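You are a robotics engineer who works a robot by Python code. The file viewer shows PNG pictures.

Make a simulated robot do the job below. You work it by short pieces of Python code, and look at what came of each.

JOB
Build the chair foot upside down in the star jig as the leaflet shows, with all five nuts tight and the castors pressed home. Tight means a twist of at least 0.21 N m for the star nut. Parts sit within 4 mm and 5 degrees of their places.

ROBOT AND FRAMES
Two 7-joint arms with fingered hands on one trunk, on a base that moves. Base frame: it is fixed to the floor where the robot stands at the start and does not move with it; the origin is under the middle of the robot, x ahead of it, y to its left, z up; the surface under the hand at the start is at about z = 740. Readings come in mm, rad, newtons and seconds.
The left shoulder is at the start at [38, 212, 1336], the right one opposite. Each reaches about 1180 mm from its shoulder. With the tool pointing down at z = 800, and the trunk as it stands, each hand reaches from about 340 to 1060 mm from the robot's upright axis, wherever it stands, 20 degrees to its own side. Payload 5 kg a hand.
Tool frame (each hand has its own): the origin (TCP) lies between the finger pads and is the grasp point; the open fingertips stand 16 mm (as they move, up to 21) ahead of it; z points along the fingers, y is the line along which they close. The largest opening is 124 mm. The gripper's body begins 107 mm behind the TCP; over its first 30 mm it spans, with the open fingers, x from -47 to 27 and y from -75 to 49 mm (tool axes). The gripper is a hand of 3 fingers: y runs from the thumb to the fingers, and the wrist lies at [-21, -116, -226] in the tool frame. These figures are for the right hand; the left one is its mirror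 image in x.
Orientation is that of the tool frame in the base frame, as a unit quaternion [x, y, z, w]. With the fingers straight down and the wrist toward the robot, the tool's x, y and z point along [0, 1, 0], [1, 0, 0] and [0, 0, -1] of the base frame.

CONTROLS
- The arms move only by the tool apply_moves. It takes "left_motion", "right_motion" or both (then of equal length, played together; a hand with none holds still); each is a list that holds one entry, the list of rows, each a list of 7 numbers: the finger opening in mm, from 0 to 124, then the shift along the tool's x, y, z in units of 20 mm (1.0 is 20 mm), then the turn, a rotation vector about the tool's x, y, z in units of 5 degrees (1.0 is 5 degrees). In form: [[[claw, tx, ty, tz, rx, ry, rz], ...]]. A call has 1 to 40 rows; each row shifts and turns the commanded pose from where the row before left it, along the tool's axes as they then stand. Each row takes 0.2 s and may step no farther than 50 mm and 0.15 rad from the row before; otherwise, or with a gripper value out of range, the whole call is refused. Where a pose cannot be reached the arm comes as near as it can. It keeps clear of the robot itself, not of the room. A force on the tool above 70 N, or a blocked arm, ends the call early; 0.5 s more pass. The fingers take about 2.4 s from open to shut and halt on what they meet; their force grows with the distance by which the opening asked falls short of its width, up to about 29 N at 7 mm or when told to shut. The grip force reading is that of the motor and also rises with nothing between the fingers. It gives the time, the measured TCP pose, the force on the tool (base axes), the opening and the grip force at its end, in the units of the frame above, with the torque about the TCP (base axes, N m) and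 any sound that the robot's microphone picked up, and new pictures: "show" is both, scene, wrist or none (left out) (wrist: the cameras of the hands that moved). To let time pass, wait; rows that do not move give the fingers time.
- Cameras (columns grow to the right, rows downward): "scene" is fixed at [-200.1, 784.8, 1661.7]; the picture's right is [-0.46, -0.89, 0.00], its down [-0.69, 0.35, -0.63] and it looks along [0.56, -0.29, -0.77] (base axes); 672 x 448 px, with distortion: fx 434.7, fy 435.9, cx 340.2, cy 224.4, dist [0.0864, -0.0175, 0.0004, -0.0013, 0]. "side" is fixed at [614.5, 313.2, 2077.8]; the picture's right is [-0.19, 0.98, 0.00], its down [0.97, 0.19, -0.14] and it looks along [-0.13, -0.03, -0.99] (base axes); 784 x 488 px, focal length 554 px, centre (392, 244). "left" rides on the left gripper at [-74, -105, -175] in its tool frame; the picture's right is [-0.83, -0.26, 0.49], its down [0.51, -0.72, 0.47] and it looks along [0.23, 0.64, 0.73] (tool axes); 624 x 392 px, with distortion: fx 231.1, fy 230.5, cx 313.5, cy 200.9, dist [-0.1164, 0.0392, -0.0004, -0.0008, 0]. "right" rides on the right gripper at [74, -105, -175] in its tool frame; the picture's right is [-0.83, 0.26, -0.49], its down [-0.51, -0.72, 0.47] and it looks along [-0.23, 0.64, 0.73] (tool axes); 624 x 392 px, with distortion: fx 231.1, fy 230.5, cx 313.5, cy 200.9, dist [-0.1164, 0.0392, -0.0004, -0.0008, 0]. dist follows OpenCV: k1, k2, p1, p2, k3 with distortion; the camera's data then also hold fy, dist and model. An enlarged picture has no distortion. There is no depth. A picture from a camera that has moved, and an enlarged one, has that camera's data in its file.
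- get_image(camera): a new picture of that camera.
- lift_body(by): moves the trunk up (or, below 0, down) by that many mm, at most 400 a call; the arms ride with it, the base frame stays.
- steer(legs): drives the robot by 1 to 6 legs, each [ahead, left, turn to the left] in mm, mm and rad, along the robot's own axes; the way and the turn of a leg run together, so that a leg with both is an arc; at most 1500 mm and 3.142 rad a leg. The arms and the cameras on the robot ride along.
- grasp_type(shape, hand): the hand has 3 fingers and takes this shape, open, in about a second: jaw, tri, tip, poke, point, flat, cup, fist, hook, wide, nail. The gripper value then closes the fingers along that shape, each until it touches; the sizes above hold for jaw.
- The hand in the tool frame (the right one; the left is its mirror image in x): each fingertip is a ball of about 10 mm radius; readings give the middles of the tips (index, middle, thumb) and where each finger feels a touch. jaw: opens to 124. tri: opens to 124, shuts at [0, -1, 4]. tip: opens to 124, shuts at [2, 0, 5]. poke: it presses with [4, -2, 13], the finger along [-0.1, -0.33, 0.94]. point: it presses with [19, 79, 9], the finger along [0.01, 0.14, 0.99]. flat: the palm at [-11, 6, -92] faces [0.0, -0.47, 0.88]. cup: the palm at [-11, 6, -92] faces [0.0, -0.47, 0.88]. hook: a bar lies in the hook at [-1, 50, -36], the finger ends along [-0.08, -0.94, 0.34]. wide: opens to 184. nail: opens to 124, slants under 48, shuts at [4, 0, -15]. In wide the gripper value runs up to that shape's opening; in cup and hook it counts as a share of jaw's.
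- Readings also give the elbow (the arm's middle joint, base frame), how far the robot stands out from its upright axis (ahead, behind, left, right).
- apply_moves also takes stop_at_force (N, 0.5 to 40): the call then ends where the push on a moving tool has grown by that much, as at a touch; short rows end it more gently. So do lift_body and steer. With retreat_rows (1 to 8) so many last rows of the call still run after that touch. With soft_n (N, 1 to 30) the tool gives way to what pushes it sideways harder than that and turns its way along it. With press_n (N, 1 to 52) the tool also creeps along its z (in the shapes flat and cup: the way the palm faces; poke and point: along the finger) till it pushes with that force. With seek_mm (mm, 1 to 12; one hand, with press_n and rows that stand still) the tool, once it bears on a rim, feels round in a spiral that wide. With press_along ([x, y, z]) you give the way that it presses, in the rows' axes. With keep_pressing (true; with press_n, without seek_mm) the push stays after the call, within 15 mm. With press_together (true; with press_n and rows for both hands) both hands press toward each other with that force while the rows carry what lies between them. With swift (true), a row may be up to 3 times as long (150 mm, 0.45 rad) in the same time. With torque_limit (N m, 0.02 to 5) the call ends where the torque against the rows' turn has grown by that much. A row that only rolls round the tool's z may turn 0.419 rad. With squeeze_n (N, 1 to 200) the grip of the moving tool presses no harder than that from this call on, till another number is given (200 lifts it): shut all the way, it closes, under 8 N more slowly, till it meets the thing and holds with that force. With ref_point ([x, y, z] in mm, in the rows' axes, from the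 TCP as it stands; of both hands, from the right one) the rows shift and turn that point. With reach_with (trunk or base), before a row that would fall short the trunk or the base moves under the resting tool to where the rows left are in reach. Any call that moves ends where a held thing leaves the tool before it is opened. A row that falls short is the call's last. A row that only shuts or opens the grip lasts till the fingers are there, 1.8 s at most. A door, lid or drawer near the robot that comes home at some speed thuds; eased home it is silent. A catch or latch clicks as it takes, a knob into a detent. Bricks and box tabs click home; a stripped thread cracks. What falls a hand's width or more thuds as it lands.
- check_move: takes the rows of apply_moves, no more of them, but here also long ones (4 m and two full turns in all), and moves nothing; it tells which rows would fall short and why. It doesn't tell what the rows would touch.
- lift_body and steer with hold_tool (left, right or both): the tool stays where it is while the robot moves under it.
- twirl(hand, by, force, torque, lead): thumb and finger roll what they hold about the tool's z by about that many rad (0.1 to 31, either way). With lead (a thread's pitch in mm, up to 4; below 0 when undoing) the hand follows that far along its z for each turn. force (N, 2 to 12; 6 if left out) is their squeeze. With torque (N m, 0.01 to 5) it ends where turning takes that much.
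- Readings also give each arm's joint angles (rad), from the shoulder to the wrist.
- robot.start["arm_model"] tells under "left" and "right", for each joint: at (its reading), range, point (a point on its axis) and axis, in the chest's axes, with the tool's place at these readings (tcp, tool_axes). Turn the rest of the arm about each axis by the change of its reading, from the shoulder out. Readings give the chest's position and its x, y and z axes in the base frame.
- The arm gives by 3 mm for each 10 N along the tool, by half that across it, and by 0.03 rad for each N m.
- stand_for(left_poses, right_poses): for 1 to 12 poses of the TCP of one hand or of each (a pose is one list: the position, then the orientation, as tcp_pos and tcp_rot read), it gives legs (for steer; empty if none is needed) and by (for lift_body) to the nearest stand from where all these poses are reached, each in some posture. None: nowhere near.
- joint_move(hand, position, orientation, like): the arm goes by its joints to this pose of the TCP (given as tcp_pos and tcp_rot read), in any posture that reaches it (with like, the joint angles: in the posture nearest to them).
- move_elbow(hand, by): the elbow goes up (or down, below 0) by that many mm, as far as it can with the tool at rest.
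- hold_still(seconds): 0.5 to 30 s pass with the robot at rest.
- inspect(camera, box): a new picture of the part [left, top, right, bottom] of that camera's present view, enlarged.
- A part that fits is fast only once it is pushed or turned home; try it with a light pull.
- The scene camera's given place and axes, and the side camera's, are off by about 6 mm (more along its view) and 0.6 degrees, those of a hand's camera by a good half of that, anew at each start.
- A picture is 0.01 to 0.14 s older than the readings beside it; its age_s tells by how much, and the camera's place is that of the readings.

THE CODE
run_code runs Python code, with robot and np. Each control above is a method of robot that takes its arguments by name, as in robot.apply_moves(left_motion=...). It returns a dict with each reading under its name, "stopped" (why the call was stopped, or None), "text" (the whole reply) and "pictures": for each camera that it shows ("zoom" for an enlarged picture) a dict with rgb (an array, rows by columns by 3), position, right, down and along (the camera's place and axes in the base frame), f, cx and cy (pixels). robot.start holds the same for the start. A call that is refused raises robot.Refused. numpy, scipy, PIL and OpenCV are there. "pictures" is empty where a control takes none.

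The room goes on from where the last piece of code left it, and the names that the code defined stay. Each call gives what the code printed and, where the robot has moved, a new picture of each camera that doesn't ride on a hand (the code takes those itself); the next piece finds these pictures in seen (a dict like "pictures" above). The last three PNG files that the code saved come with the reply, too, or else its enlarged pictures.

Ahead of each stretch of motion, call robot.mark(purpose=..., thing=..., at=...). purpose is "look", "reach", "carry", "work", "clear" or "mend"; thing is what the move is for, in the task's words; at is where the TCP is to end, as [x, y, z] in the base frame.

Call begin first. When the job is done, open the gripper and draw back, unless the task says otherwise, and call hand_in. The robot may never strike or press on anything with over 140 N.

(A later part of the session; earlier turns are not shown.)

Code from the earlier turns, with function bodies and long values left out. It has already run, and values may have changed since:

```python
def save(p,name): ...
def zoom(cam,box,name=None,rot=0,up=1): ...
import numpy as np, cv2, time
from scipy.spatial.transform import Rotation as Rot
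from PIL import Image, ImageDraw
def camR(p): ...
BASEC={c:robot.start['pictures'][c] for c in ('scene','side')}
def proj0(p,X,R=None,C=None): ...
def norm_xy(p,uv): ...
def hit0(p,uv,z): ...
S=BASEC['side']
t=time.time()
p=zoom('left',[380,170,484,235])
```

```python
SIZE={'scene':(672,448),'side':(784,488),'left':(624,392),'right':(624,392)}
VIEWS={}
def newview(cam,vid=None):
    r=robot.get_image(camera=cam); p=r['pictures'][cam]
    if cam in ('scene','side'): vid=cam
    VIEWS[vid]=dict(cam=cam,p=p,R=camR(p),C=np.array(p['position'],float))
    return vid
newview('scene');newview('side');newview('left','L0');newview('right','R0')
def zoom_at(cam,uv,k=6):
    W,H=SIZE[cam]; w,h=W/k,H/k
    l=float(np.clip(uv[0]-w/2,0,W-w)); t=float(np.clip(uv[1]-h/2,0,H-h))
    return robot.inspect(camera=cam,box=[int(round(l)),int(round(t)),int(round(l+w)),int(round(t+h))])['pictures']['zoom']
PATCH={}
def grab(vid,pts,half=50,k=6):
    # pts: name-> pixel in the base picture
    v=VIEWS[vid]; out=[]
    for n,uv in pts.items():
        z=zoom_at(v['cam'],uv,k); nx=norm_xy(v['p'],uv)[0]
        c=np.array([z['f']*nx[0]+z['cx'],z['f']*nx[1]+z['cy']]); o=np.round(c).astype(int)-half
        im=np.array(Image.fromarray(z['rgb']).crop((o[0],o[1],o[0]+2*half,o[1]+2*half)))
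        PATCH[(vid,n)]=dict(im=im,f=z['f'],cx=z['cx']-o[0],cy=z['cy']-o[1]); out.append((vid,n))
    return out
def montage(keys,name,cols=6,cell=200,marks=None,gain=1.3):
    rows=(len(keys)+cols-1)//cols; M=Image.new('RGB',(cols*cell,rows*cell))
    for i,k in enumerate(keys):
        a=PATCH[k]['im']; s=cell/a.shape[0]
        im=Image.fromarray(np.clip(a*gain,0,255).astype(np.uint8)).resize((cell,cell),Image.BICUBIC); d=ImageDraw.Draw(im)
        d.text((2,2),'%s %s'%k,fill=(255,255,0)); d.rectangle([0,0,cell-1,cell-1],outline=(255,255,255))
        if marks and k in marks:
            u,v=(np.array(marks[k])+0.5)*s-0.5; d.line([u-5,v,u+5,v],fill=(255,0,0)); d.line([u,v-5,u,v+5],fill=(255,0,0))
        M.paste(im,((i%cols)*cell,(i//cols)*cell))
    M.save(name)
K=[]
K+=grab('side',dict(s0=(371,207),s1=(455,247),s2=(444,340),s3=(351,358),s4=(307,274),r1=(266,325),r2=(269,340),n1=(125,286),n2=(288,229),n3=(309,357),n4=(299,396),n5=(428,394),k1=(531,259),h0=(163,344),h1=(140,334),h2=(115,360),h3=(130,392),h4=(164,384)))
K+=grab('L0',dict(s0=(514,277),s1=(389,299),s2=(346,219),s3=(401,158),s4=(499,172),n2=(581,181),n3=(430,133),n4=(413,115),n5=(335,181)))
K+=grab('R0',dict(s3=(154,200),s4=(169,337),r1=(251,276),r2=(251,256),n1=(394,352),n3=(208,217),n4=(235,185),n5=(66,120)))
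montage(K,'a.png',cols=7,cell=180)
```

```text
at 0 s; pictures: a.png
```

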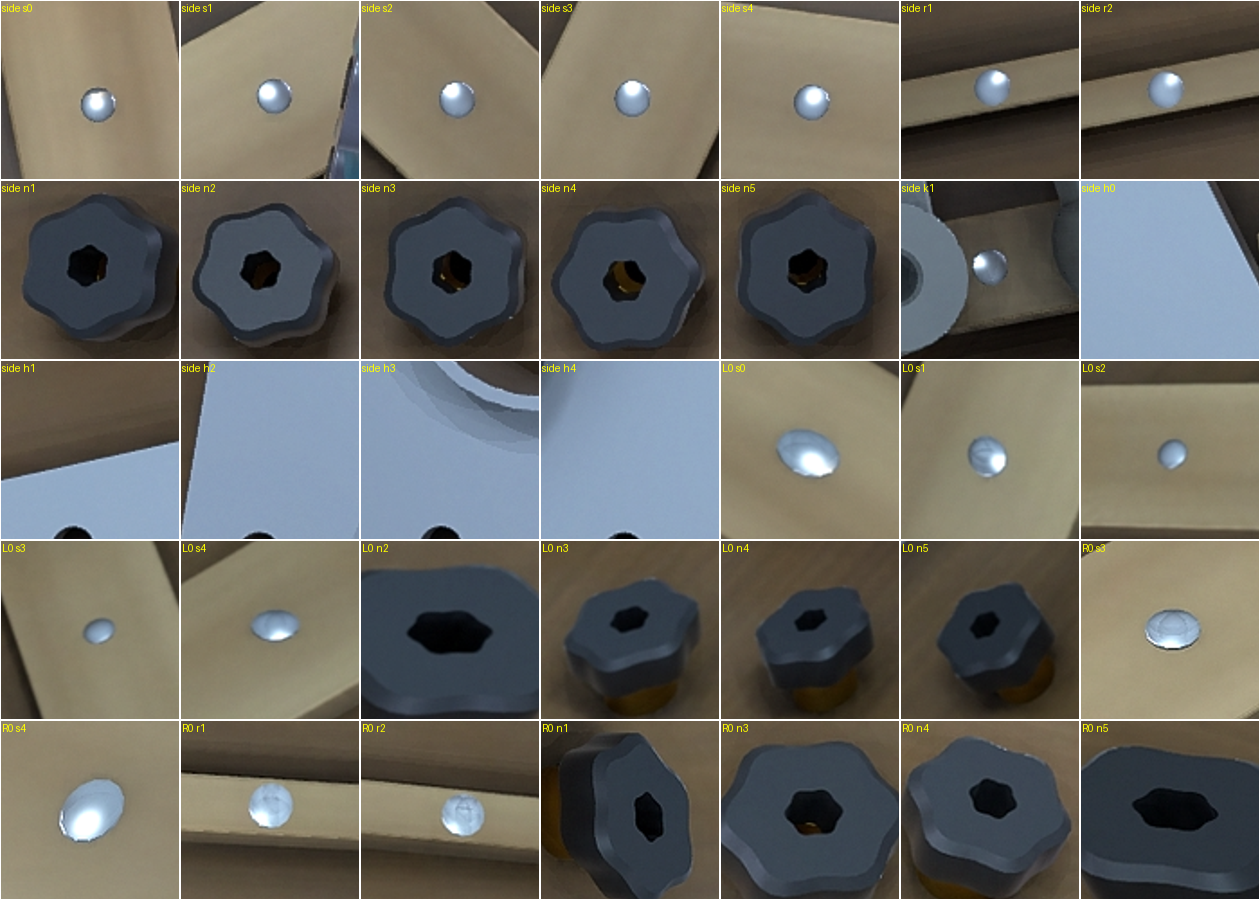

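```python
from scipy import ndimage as ndi
OBS={}; MARK={}
def blob(key,kind,thr=None):
    a=PATCH[key]['im'].astype(float); a=cv2.GaussianBlur(a,(0,0),0.7); H=a.shape[0]; c=H/2
    yy,xx=np.mgrid[:H,:H]; rr=np.hypot(xx-c,yy-c)
    if kind=='screw':
        q=(a[...,2]-a[...,0])/(a.sum(2)+20); bg=np.median(q[(rr>22)&(rr<35)]); m=q>bg+(thr or 0.045)
    else:
        b=a[...,2]; ref=np.percentile(b[rr<28],70); lo=np.percentile(b[rr<28],1); m=b<lo+(thr or 0.5)*(ref-lo)
    m=ndi.binary_opening(m,iterations=1); lab,n=ndi.label(m); best=None
    for i in range(1,n+1):
        mm=lab==i
        if mm.sum()<25 or mm[0].any() or mm[-1].any() or mm[:,0].any() or mm[:,-1].any(): continue
        d=np.hypot(xx[mm].mean()-c,yy[mm].mean()-c)
        if best is None or d<best[0]: best=(d,mm)
    if best is None: return None
    pts=np.c_[xx[best[1]],yy[best[1]]].astype(np.float32); h=cv2.convexHull(pts); M=cv2.moments(h)
    return np.array([M['m10']/M['m00'],M['m01']/M['m00']])
def setobs(key,uv):
    P=PATCH[key]; MARK[key]=uv; OBS[key]=np.array([(uv[0]+0.5-P['cx'])/P['f'],(uv[1]+0.5-P['cy'])/P['f']])
def auto(keys):
    for k in keys:
        uv=blob(k,'screw' if k[1][0] in 'srk' else 'hole')
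        if uv is None: print('none',k); OBS.pop(k,None); MARK.pop(k,None)
        else: setobs(k,uv)
K2=grab('side',dict(h0=(164,353.5),h1=(140,339)))
K2=[]
def z2base(cam,box,uv,up=1.6):
    W,H=SIZE[cam]; s=min(W/(box[2]-box[0]),H/(box[3]-box[1])); cx=(box[0]+box[2])/2; cy=(box[1]+box[3])/2
    return (cx+(uv[0]/up-W/2)/s, cy+(uv[1]/up-H/2)/s)
b=[70,210,320,430]
K2+=grab('side',{n:z2base('side',b,uv) for n,uv in dict(h0=(534,523),h1=(426,472),h2=(339,566),h3=(393,678),h4=(515,652)).items()})
b=[480,135,680,315]
K2+=grab('side',{n:z2base('side',b,uv) for n,uv in dict(t0=(375,540),t1=(484,519),t2=(593,499),t3=(702,479),t4=(810,458),l2=(501,150),l3=(606,131),l4=(711,113)).items()})
K2+=grab('scene',dict(s2=(312,181),n5=(300,150.5),n1=(514,102),n2=(467,173)))
b=[195,235,365,400]
K2+=grab('scene',{n:z2base('scene',b,uv) for n,uv in dict(t0=(604,33),t1=(526,98),t2=(444,167),t3=(357,240),t4=(265,318),l0=(877,256),l1=(800,332),l2=(720,414),l3=(634,500),l4=(543,592),k1=(572,98),k2=(323,309)).items()})
b=[410,45,522,120]
K2+=grab('scene',{n:z2base('scene',b,uv) for n,uv in dict(h0=(436,462),h1=(639,443),h2=(611,325),h3=(400,271),h4=(289,352)).items()})
K2+=grab('L0',dict(t0=(295,342),t1=(276,362),h0=(526,56),h1=(569,37),h4=(498,50),h3=(516,32)))
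K=[k for k in K if k not in K2]
auto(K+K2); montage(K,'a.png',cols=7,cell=180,marks=MARK); montage(K2,'b.png',cols=7,cell=180,marks=MARK)
```

```text
none ('side', 'k1')
at 0 s; pictures: a.png, b.png
```

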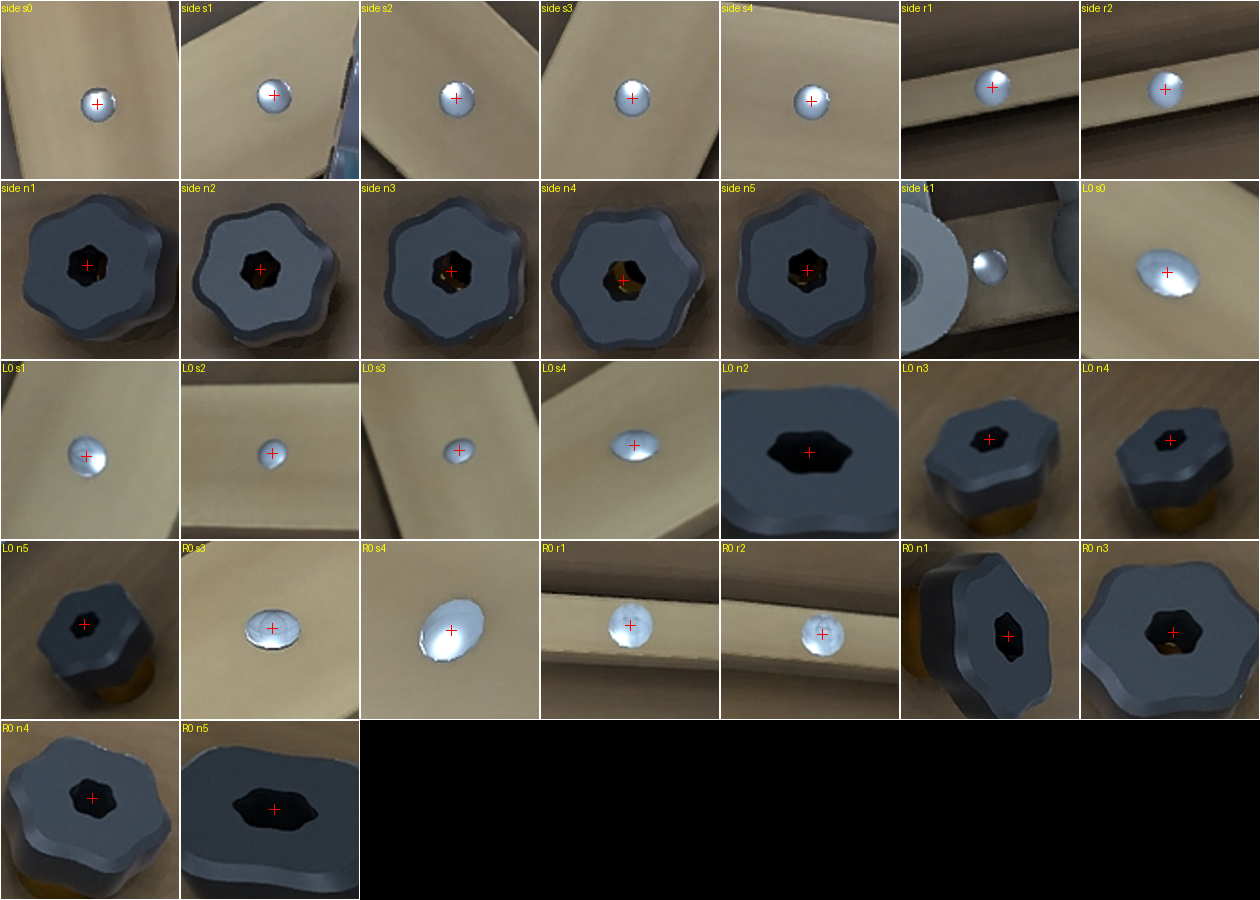

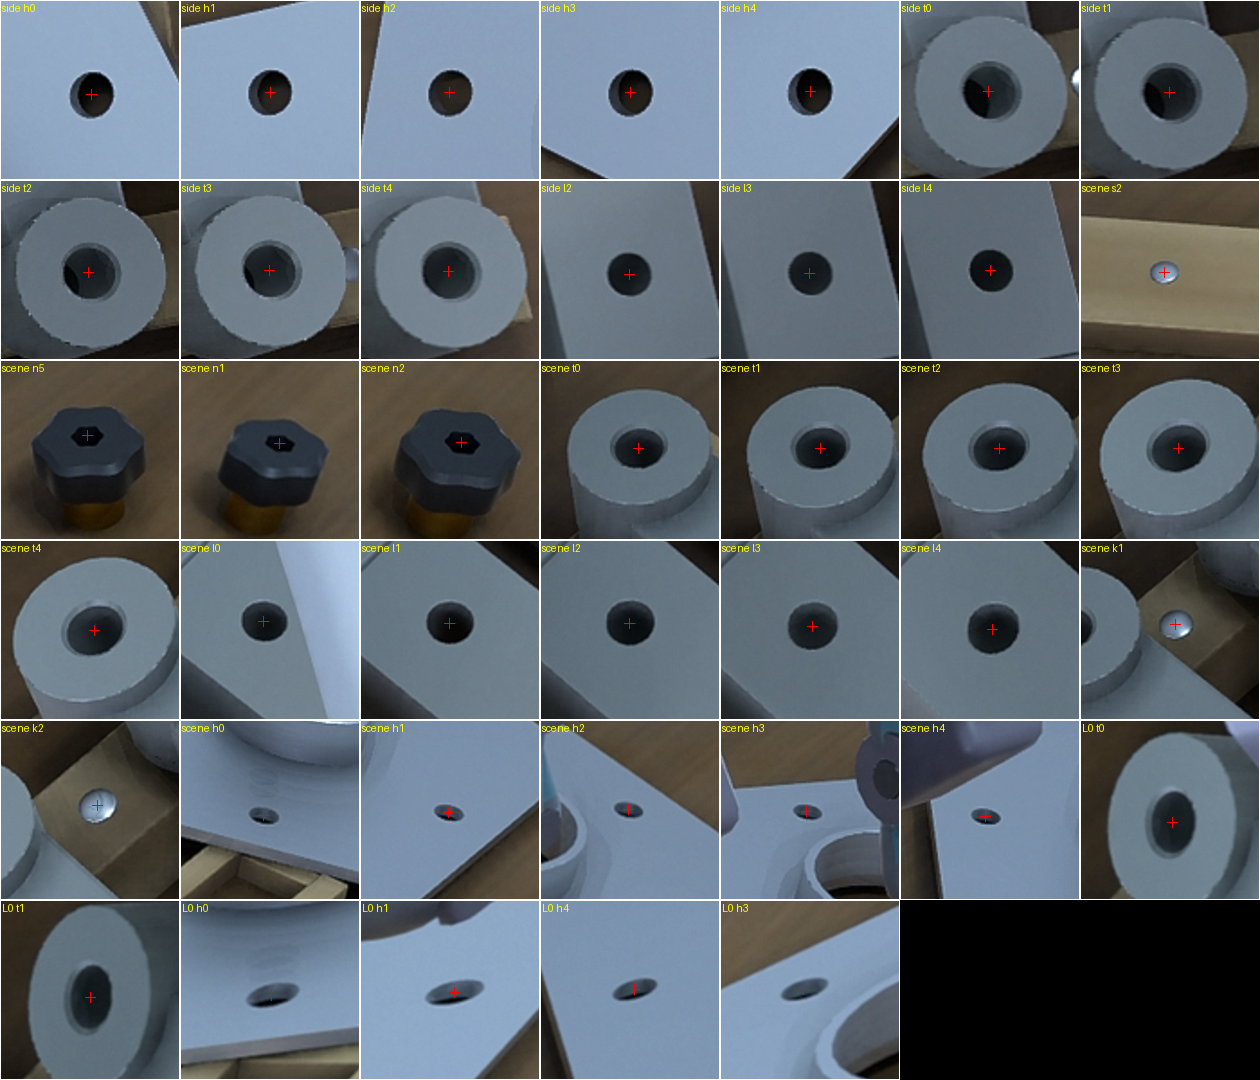

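```python
from scipy.optimize import least_squares
def man(key,u,v,cell=180): 
    s=cell/PATCH[key]['im'].shape[0]; setobs(key,np.array([(u+0.5)/s-0.5,(v+0.5)/s-0.5]))
man(('side','k1'),89.5,86.5)
for k,(u,v) in {('L0','h0'):(92.5,94),('L0','h1'):(94.5,91.5),('L0','h4'):(94.5,88.5),('L0','h3'):(84,88.5),('scene','h0'):(83.5,95),('scene','h1'):(88.5,92),('scene','h2'):(88.5,89),('scene','h3'):(87.5,91.5),('scene','h4'):(85.5,96)}.items(): man(k,u,v)
CAMS=['scene','side','left','right']
CORR={c:np.zeros(6) for c in CAMS}; VC={}; PT={}
def pose(vid,corr=None,vc=None):
    v=VIEWS[vid]; c=CORR[v['cam']] if corr is None else corr
    c=c+(VC.get(vid,np.zeros(6)) if vc is None else vc)
    return v['R']@Rot.from_rotvec(c[:3]*1e-3).as_matrix(), v['C']+v['R']@c[3:]
def tri(obs):
    A=np.zeros((3,3)); b=np.zeros(3)
    for vid,n in obs:
        R,C=pose(vid); d=R@np.r_[n,1]; d/=np.linalg.norm(d); M=np.eye(3)-np.outer(d,d); A+=M; b+=M@C
    return np.linalg.solve(A,b)
SAMEZ=[['s0','s1','s2','s3','s4'],['n1','n2','n3','n4','n5'],['r1','r2'],['k1','k2'],['t0','t1','t2','t3','t4'],['l0','l1','l2','l3','l4'],['h0','h1','h2','h3','h4']]
KNOWN={}  # name -> (xyz, sigma)
def BA(verbose=True):
    names=sorted({k[1] for k in OBS}); 
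    cnt={n:sum(1 for k in OBS if k[1]==n) for n in names}
    ing={n:g for g in SAMEZ for n in g}
    names=[n for n in names if cnt[n]>1 or n in ing or n in KNOWN]
    for n in names:
        if n not in PT and cnt[n]>1: PT[n]=tri([(k[0],o) for k,o in OBS.items() if k[1]==n])
        elif n not in PT and n in KNOWN: PT[n]=np.array(KNOWN[n][0],float)
    for n in names:
        if n not in PT:
            z=np.mean([PT[m][2] for m in ing[n] if m in PT]); k=[k for k in OBS if k[1]==n][0]; R,C=pose(k[0]); d=R@np.r_[OBS[k],1]; PT[n]=C+d*(z-C[2])/d[2]
    hv=sorted({k[0] for k in OBS if VIEWS[k[0]]['cam'] in('left','right')})
    keys=[k for k in OBS if k[1] in names]; ni={n:i for i,n in enumerate(names)}
    x0=np.r_[np.concatenate([CORR[c] for c in CAMS]),np.concatenate([VC.get(v,np.zeros(6)) for v in hv]),np.concatenate([PT[n] for n in names])]
    nv=24+6*len(hv); vids=sorted({k[0] for k in keys})
    idx={v:[i for i,k in enumerate(keys) if k[0]==v] for v in vids}; O=np.array([OBS[k] for k in keys]); pi=np.array([ni[k[1]] for k in keys])
    sg=np.array([0.2/VIEWS[k[0]]['p']['f'] for k in keys])
    def res(x,raw=False):
        cc={c:x[6*i:6*i+6] for i,c in enumerate(CAMS)}; vc={v:x[24+6*i:30+6*i] for i,v in enumerate(hv)}; P=x[nv:].reshape(-1,3)
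        E=np.zeros((len(keys),2)); D=np.zeros(len(keys))
        for v in vids:
            R,C=pose(v,cc[VIEWS[v]['cam']],vc.get(v,np.zeros(6))); Y=(P[pi[idx[v]]]-C)@R; E[idx[v]]=Y[:,:2]/Y[:,2:]-O[idx[v]]; D[idx[v]]=Y[:,2]
        if raw: return E*D[:,None]
        En=E/sg[:,None]; r2=(En**2).sum(1,keepdims=True); En=En/(1+r2/9)**0.25
        out=[En.ravel()]
        for c in CAMS: out.append(cc[c]/(np.array([7,7,7,4,4,7]) if c in('scene','side') else np.array([4,4,4,2.2,2.2,3.5])))
        for v in hv: out.append(vc[v]/np.array([1.5,1.5,1.5,.4,.4,.4]))
        for g in SAMEZ:
            z=np.array([P[ni[n],2] for n in g if n in ni]); 
            if len(z): out.append((z-z.mean())/0.15)
        for n,(X,s) in KNOWN.items():
            if n in ni: out.append((P[ni[n]]-X)/s)
        return np.concatenate(out)
    s=least_squares(res,x0,method='lm'); x=s.x
    for i,c in enumerate(CAMS): CORR[c]=x[6*i:6*i+6].copy()
    for i,v in enumerate(hv): VC[v]=x[24+6*i:30+6*i].copy()
    cov=np.linalg.inv(s.jac.T@s.jac); sd=np.sqrt(np.diag(cov))[nv:].reshape(-1,3)
    for n in names: PT[n]=x[nv:].reshape(-1,3)[ni[n]].copy()
    E=res(x,True)
    print('rms mm',np.sqrt((E**2).mean()),'cost',2*s.cost,'n',len(keys))
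    print('worst',[(keys[i],E[i].round(1).tolist()) for i in np.argsort(-np.linalg.norm(E,axis=1))[:5]])
    for c in CAMS: print(c,CORR[c])
    if verbose:
        for v in hv: print(v,VC[v])
        for n in names: print(n,PT[n],sd[ni[n]])
BA()
```

```text
rms mm 6.635142211053824 cost 964.6205155693034 n 70
worst [(('L0', 't0'), [37.4, -41.3]), (('L0', 't1'), [36.9, -40.7]), (('scene', 'h2'), [-0.4, -3.3]), (('L0', 'h4'), [0.1, 1.8]), (('scene', 'h4'), [0.0, 1.6])]
scene [-0.89 -0.55 -5.96 -3.2   1.49 -1.12]
side [-2.25 10.16  3.53 -2.26 -3.76  4.12]
left [ 7.22 -1.38 -5.41 -0.03 -1.83 -6.29]
right [ 0.72 -2.13  2.17 -1.89 -0.49  5.37]
L0 [ 1.02 -0.19 -0.76 -0.   -0.06 -0.08]
R0 [ 0.1  -0.3   0.31 -0.06 -0.02  0.07]
h0 [ 792.9  -170.08  759.83] [3.38 3.1  3.81]
h1 [ 772.65 -246.41  759.68] [3.37 3.43 3.81]
h2 [ 842.06 -287.26  759.71] [3.69 3.66 3.81]
h3 [ 903.99 -235.19  759.69] [3.9  3.45 3.81]
h4 [ 874.24 -162.89  759.83] [3.71 3.13 3.81]
k1 [408.08 618.95 774.29] [2.21 2.36 3.44]
k2 [342.87 785.29 774.29] [2.39 3.   3.45]
l0 [233.69 519.29 788.47] [2.27 2.08 3.47]
l1 [211.92 574.77 788.47] [2.31 2.22 3.47]
l2 [190.21 630.   788.46] [2.33 2.37 3.47]
l3 [168.43 685.47 788.46] [2.41 2.57 3.47]
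l4 [146.62 740.99 788.48] [2.5  2.79 3.47]
n1 [ 648.66 -303.83  775.51] [2.97 3.58 3.41]
n2 [447.79  39.47 775.49] [2.2  2.14 3.41]
n3 [729.05 151.68 775.49] [2.87 1.94 3.41]
n4 [820.6  146.02 775.49] [3.25 2.04 3.41]
n5 [759.67 434.03 775.47] [2.94 2.08 3.41]
r1 [676.35  35.36 757.85] [2.79 2.2  3.83]
r2 [709.74  48.34 757.85] [2.91 2.18 3.83]
s0 [358.58 225.44 759.34] [2.07 1.69 3.46]
s1 [414.03 439.28 759.34] [2.11 1.86 3.46]
s2 [634.82 452.83 759.3 ] [2.56 2.   3.45]
s3 [715.84 246.29 759.31] [2.82 1.84 3.46]
s4 [544.62 105.77 759.33] [2.36 1.93 3.45]
t0 [418.44 591.72 805.22] [2.18 2.25 3.25]
t1 [396.63 647.21 805.23] [2.2  2.44 3.25]
t2 [375.39 702.25 805.19] [2.23 2.63 3.25]
t3 [353.57 757.78 805.2 ] [2.28 2.86 3.25]
t4 [331.81 813.23 805.21] [2.34 3.09 3.25]
at 0 s; pictures: none, as the robot has not moved
```

```python
OBS[('L0','t2')]=OBS.pop(('L0','t1')); OBS[('L0','t1')]=OBS.pop(('L0','t0'))
BA()
def proj(vid,X,z=None):
    R,C=pose(vid); return proj0(VIEWS[vid]['p'] if z is None else z,X,R,C)
def hit(vid,uv,zz,z=None):
    n=norm_xy(VIEWS[vid]['p'] if z is None else z,uv); R,C=pose(vid); d=np.c_[n,np.ones(len(n))]@R.T
    return C+d*((zz-C[2])/d[:,2])[:,None]
def zoomX(vid,X,rad,kmax=6):
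    v=VIEWS[vid]; X=np.array(X,float); W,H=SIZE[v['cam']]
    pts=X+rad*np.array([[a,b,0] for a in(-1,1) for b in(-1,1)])*0.85; uv=proj(vid,pts); c=proj(vid,X)[0]
    w=2*np.abs(uv[:,0]-c[0]).max(); h=2*np.abs(uv[:,1]-c[1]).max(); k=max(1,min(kmax,W/w,H/h))
    return zoom_at(v['cam'],c,k)
```

```text
rms mm 0.44556912126088166 cost 76.1190512554603 n 70
worst [(('scene', 'h2'), [-0.3, -3.1]), (('scene', 'h4'), [-0.1, 1.8]), (('L0', 'h4'), [0.2, 1.8]), (('L0', 'h0'), [0.0, 1.6]), (('scene', 'h0'), [0.1, 1.5])]
scene [-1.32 -0.1  -5.81 -3.15  2.02 -1.07]
side [-0.74  7.01  4.82  1.44 -1.5   5.87]
left [ 5.36 -2.28 -3.54  0.12 -2.62 -8.26]
right [ 0.22 -2.16  2.19 -1.76  0.28  6.07]
L0 [ 0.75 -0.32 -0.5   0.   -0.09 -0.11]
R0 [ 0.03 -0.3   0.31 -0.06  0.01  0.08]
h0 [ 792.89 -171.53  757.7 ] [3.38 3.08 3.75]
h1 [ 772.54 -247.99  757.54] [3.36 3.4  3.75]
h2 [ 842.04 -289.    757.58] [3.68 3.64 3.76]
h3 [ 904.11 -236.69  757.55] [3.89 3.43 3.76]
h4 [ 874.32 -164.26  757.69] [3.7  3.11 3.75]
k1 [408.53 618.45 771.71] [2.19 2.34 3.38]
k2 [343.26 785.16 771.71] [2.38 2.99 3.38]
l0 [234.07 518.42 785.3 ] [2.26 2.06 3.37]
l1 [212.26 574.07 785.3 ] [2.3  2.2  3.37]
l2 [190.51 629.68 785.3 ] [2.31 2.35 3.37]
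l3 [168.76 685.22 785.3 ] [2.39 2.56 3.37]
l4 [146.97 740.84 785.31] [2.48 2.78 3.37]
n1 [ 648.37 -305.13  774.09] [2.96 3.57 3.38]
n2 [446.96  38.43 774.08] [2.19 2.12 3.38]
n3 [729.06 151.03 774.06] [2.86 1.93 3.38]
n4 [820.65 145.35 774.07] [3.24 2.03 3.38]
n5 [759.72 433.6  774.06] [2.93 2.06 3.38]
r1 [676.26  34.53 756.31] [2.78 2.19 3.8 ]
r2 [709.68  47.51 756.31] [2.9  2.17 3.8 ]
s0 [357.47 224.82 757.43] [2.05 1.68 3.43]
s1 [413.55 439.69 757.42] [2.09 1.83 3.43]
s2 [635.01 452.5  757.41] [2.55 1.98 3.43]
s3 [716.02 245.83 757.42] [2.81 1.82 3.43]
s4 [544.33 104.96 757.43] [2.35 1.92 3.43]
t0 [419.55 590.72 801.94] [2.15 2.23 3.16]
t1 [397.78 646.39 801.94] [2.16 2.4  3.16]
t2 [376.08 701.93 801.94] [2.2  2.62 3.16]
t3 [354.28 757.53 801.94] [2.26 2.84 3.16]
t4 [332.54 813.04 801.94] [2.32 3.08 3.16]
at 0 s; pictures: none, as the robot has not moved
```

```python
SAMEZ=[g for g in SAMEZ if g[0]!='h0']
BA()
def show(z,name,up=1.6,gain=1.0):
    im=Image.fromarray(np.clip(z['rgb']*gain,0,255).astype(np.uint8)); im=im.resize((int(im.width*up),int(im.height*up)),Image.LANCZOS); im.save(name); return im
zc=zoomX('side',[835,-220,757],115); show(zc,'a.png')
zl=zoom('left',[480,0,612,80]); show(zl,'b.png',2)
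zr=zoom('right',[240,320,380,392]); show(zr,'c.png',2,1.3)
```

```text
rms mm 0.07329511751000328 cost 21.900954717907467 n 70
worst [(('side', 's0'), [0.1, 0.3]), (('scene', 'n1'), [0.3, -0.1]), (('L0', 'n5'), [-0.1, -0.2]), (('L0', 's3'), [-0.2, -0.2]), (('side', 'n2'), [0.0, 0.2])]
scene [-2.43 -0.46 -5.39 -3.05  1.17 -1.99]
side [-0.73  6.81  4.89  2.05 -1.44  5.27]
left [ 5.05 -2.99 -2.79  0.41 -2.64 -8.39]
right [-0.05 -2.21  2.33 -2.    0.29  6.31]
L0 [ 0.71 -0.42 -0.39  0.01 -0.09 -0.11]
R0 [-0.01 -0.31  0.33 -0.07  0.01  0.08]
h0 [ 792.06 -170.04  759.47] [3.36 3.07 3.74]
h1 [ 773.53 -249.72  754.35] [3.37 3.41 3.79]
h2 [ 843.57 -292.07  751.09] [3.71 3.72 4.02]
h3 [ 905.41 -238.35  754.23] [3.91 3.48 3.92]
h4 [ 873.51 -162.92  759.57] [3.69 3.11 3.82]
k1 [408.48 618.99 771.48] [2.19 2.34 3.38]
k2 [343.28 785.86 771.48] [2.38 2.99 3.39]
l0 [233.85 518.85 785.09] [2.26 2.06 3.37]
l1 [212.07 574.54 785.09] [2.3  2.2  3.37]
l2 [190.33 630.21 785.09] [2.31 2.35 3.37]
l3 [168.58 685.8  785.09] [2.4  2.56 3.37]
l4 [146.8  741.47 785.1 ] [2.49 2.78 3.37]
n1 [ 648.37 -305.4   773.33] [2.96 3.57 3.4 ]
n2 [446.85  38.52 773.34] [2.19 2.12 3.4 ]
n3 [729.23 151.18 773.33] [2.86 1.93 3.4 ]
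n4 [820.91 145.49 773.33] [3.24 2.03 3.4 ]
n5 [760.   434.02 773.33] [2.93 2.06 3.4 ]
r1 [676.37  34.58 755.49] [2.78 2.19 3.82]
r2 [709.84  47.57 755.49] [2.9  2.17 3.82]
s0 [357.31 225.07 756.85] [2.06 1.67 3.44]
s1 [413.49 440.13 756.84] [2.09 1.83 3.44]
s2 [635.14 452.93 756.84] [2.55 1.98 3.44]
s3 [716.15 246.06 756.84] [2.81 1.82 3.44]
s4 [544.3  105.13 756.85] [2.34 1.91 3.44]
t0 [419.49 591.23 801.82] [2.16 2.23 3.16]
t1 [397.72 646.93 801.82] [2.16 2.41 3.16]
t2 [376.01 702.53 801.82] [2.2  2.62 3.16]
t3 [354.24 758.14 801.82] [2.27 2.85 3.16]
t4 [332.52 813.7  801.82] [2.33 3.08 3.16]
at 0 s; pictures: a.png, b.png, c.png
```

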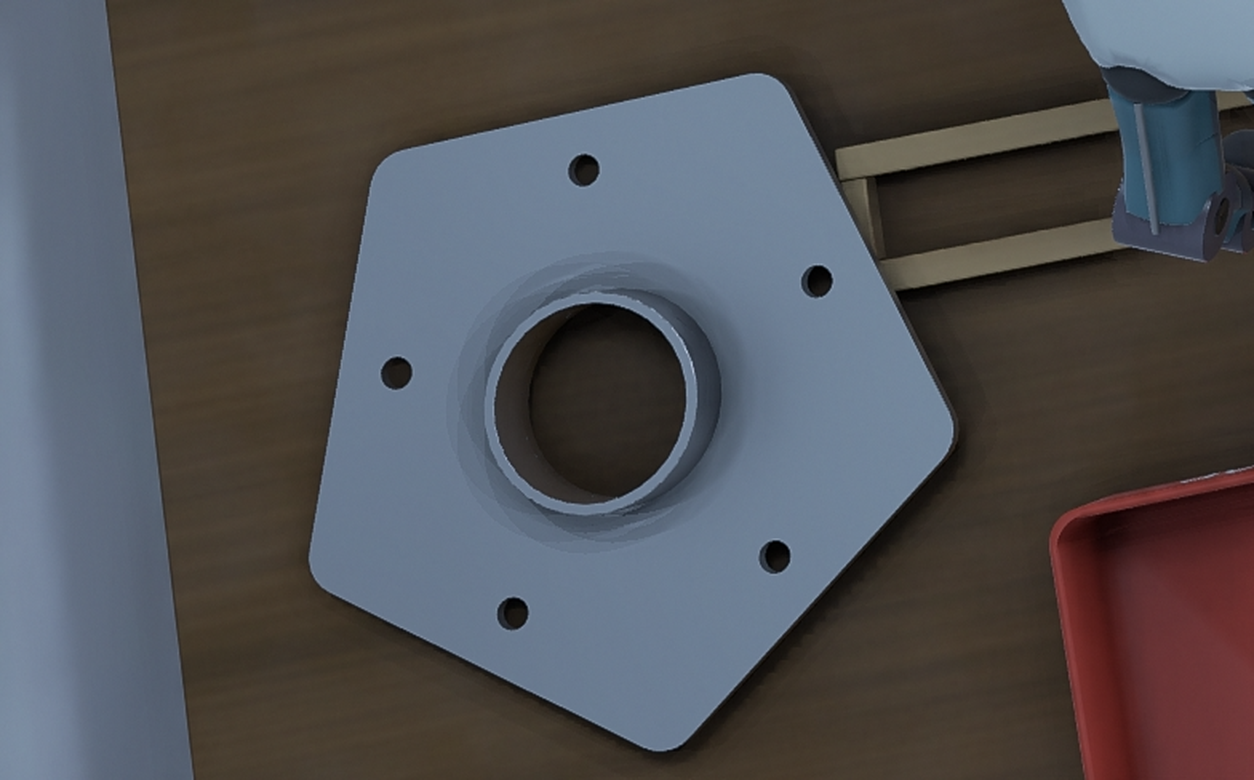

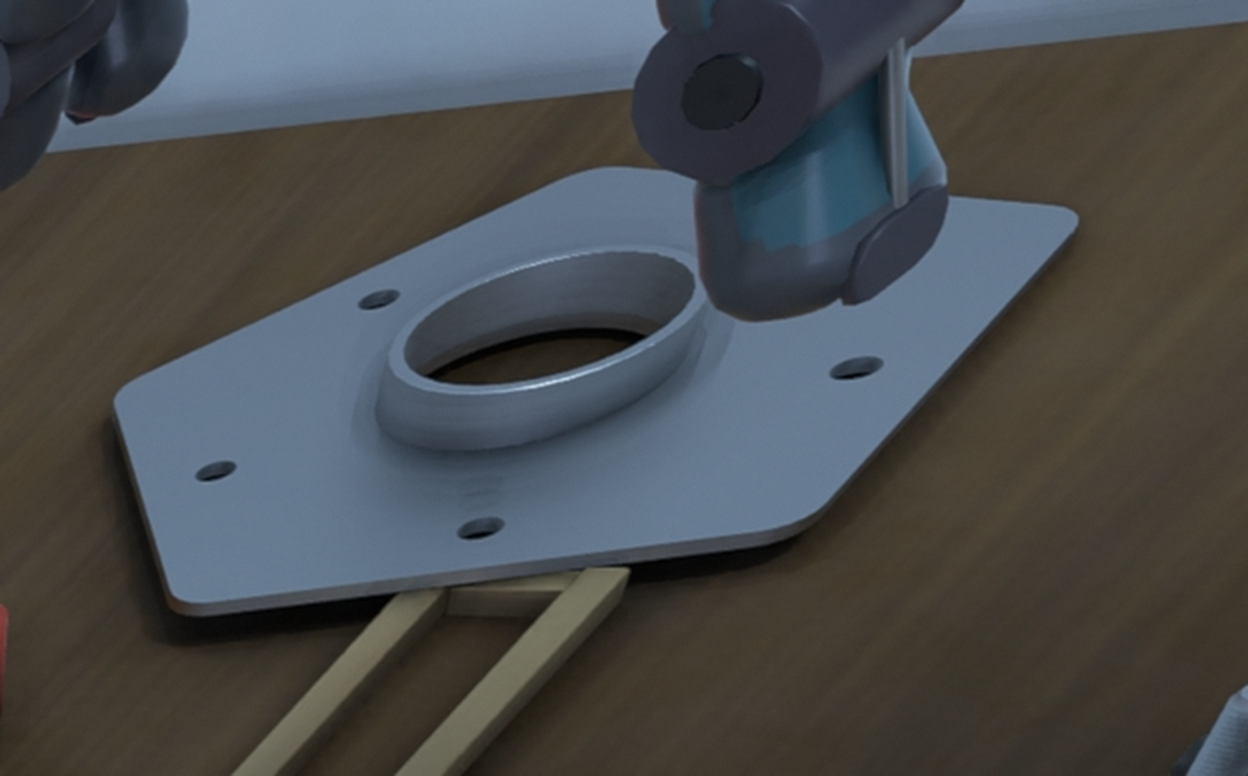

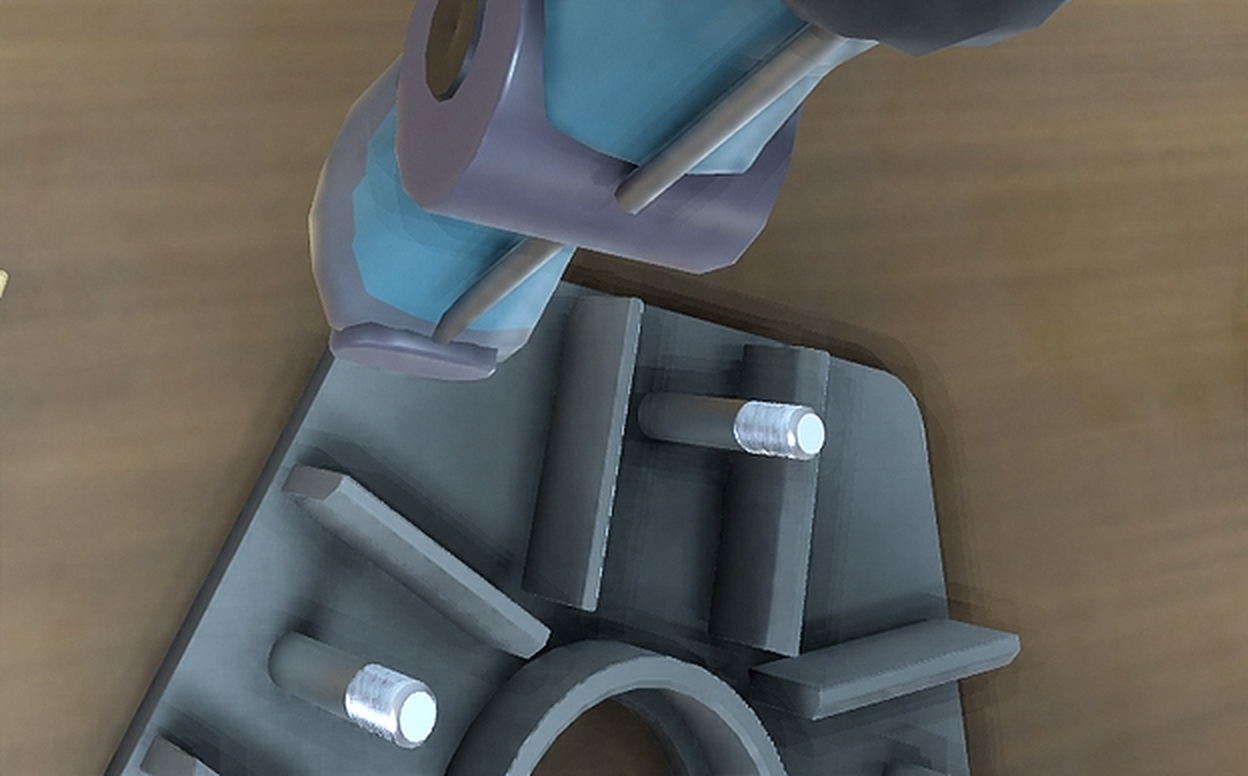

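```python
def nz(z,uv,up): return np.array([((uv[0]+0.5)/up-z['cx'])/z['f'],((uv[1]+0.5)/up-z['cy'])/z['f']])
def hitn(vid,n,zz):
    R,C=pose(vid); d=R@np.r_[n,1]; return C+d*(zz-C[2])/d[2]
def hz(vid,z,uv,zz,up=1.6): return hitn(vid,nz(z,uv,up),zz)
zh=zoom('scene',[455,90,567,175])
A=tri([('scene',nz(zh,(343,233),1.6)),('R0',nz(zr,(810,433),2))]); B=tri([('scene',nz(zh,(303,366),1.6)),('R0',nz(zr,(419,716),2))])
print(A,B,np.linalg.norm(A-B))
zt=(A[2]+B[2])/2
ST=np.array([hz('scene',zh,uv,zt) for uv in [(344,233),(569,242),(682,382),(516,464),(304,366)]]); c=ST.mean(0); print(ST,c,np.linalg.norm(ST-c,axis=1),np.degrees(np.arctan2(*(ST-c)[:,1::-1].T)))
Sj=np.array([PT['s%d'%i] for i in range(5)]); J=Sj.mean(0); print('jig',J,np.linalg.norm(Sj-J,axis=1),np.degrees(np.arctan2(*(Sj-J)[:,1::-1].T)))
Hh=np.array([PT['h%d'%i] for i in range(5)]); print('cover',Hh.mean(0),np.linalg.norm(Hh-Hh.mean(0),axis=1),np.degrees(np.arctan2(*(Hh-Hh.mean(0))[:,1::-1].T)))
zh2=zoomX('scene',[c[0],c[1],770],100); show(zh2,'a.png',1.8,1.2)
zs=zoomX('R0',[784,340,770],40); show(zs,'b.png',1.6)
zs2=zoomX('side',[784,340,770],40); show(zs2,'c.png',1.6)
```

```text
[ 586.89 -128.9   811.47] [532.96 -67.64 811.33] 81.6128171746627
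[[ 586.79 -128.73  811.4 ]
 [ 545.16 -199.39  811.4 ]
 [ 465.24 -181.46  811.4 ]
 [ 457.54  -99.48  811.4 ]
 [ 532.81  -67.21  811.4 ]] [ 517.51 -135.25  811.4 ] [69.58 69.84 69.76 69.83 69.75] [   5.38  -66.68 -138.52  149.18   77.32]
jig [533.28 293.86 756.84] [188.93 189.06 188.88 189.02 189.05] [-158.65  129.32   57.36  -14.65  -86.66]
cover [ 837.61 -222.62  755.74] [69.67 69.6  69.86 69.61 69.77] [ 130.91 -157.08  -85.1   -13.06   58.98]
at 0 s; pictures: a.png, b.png, c.png
```

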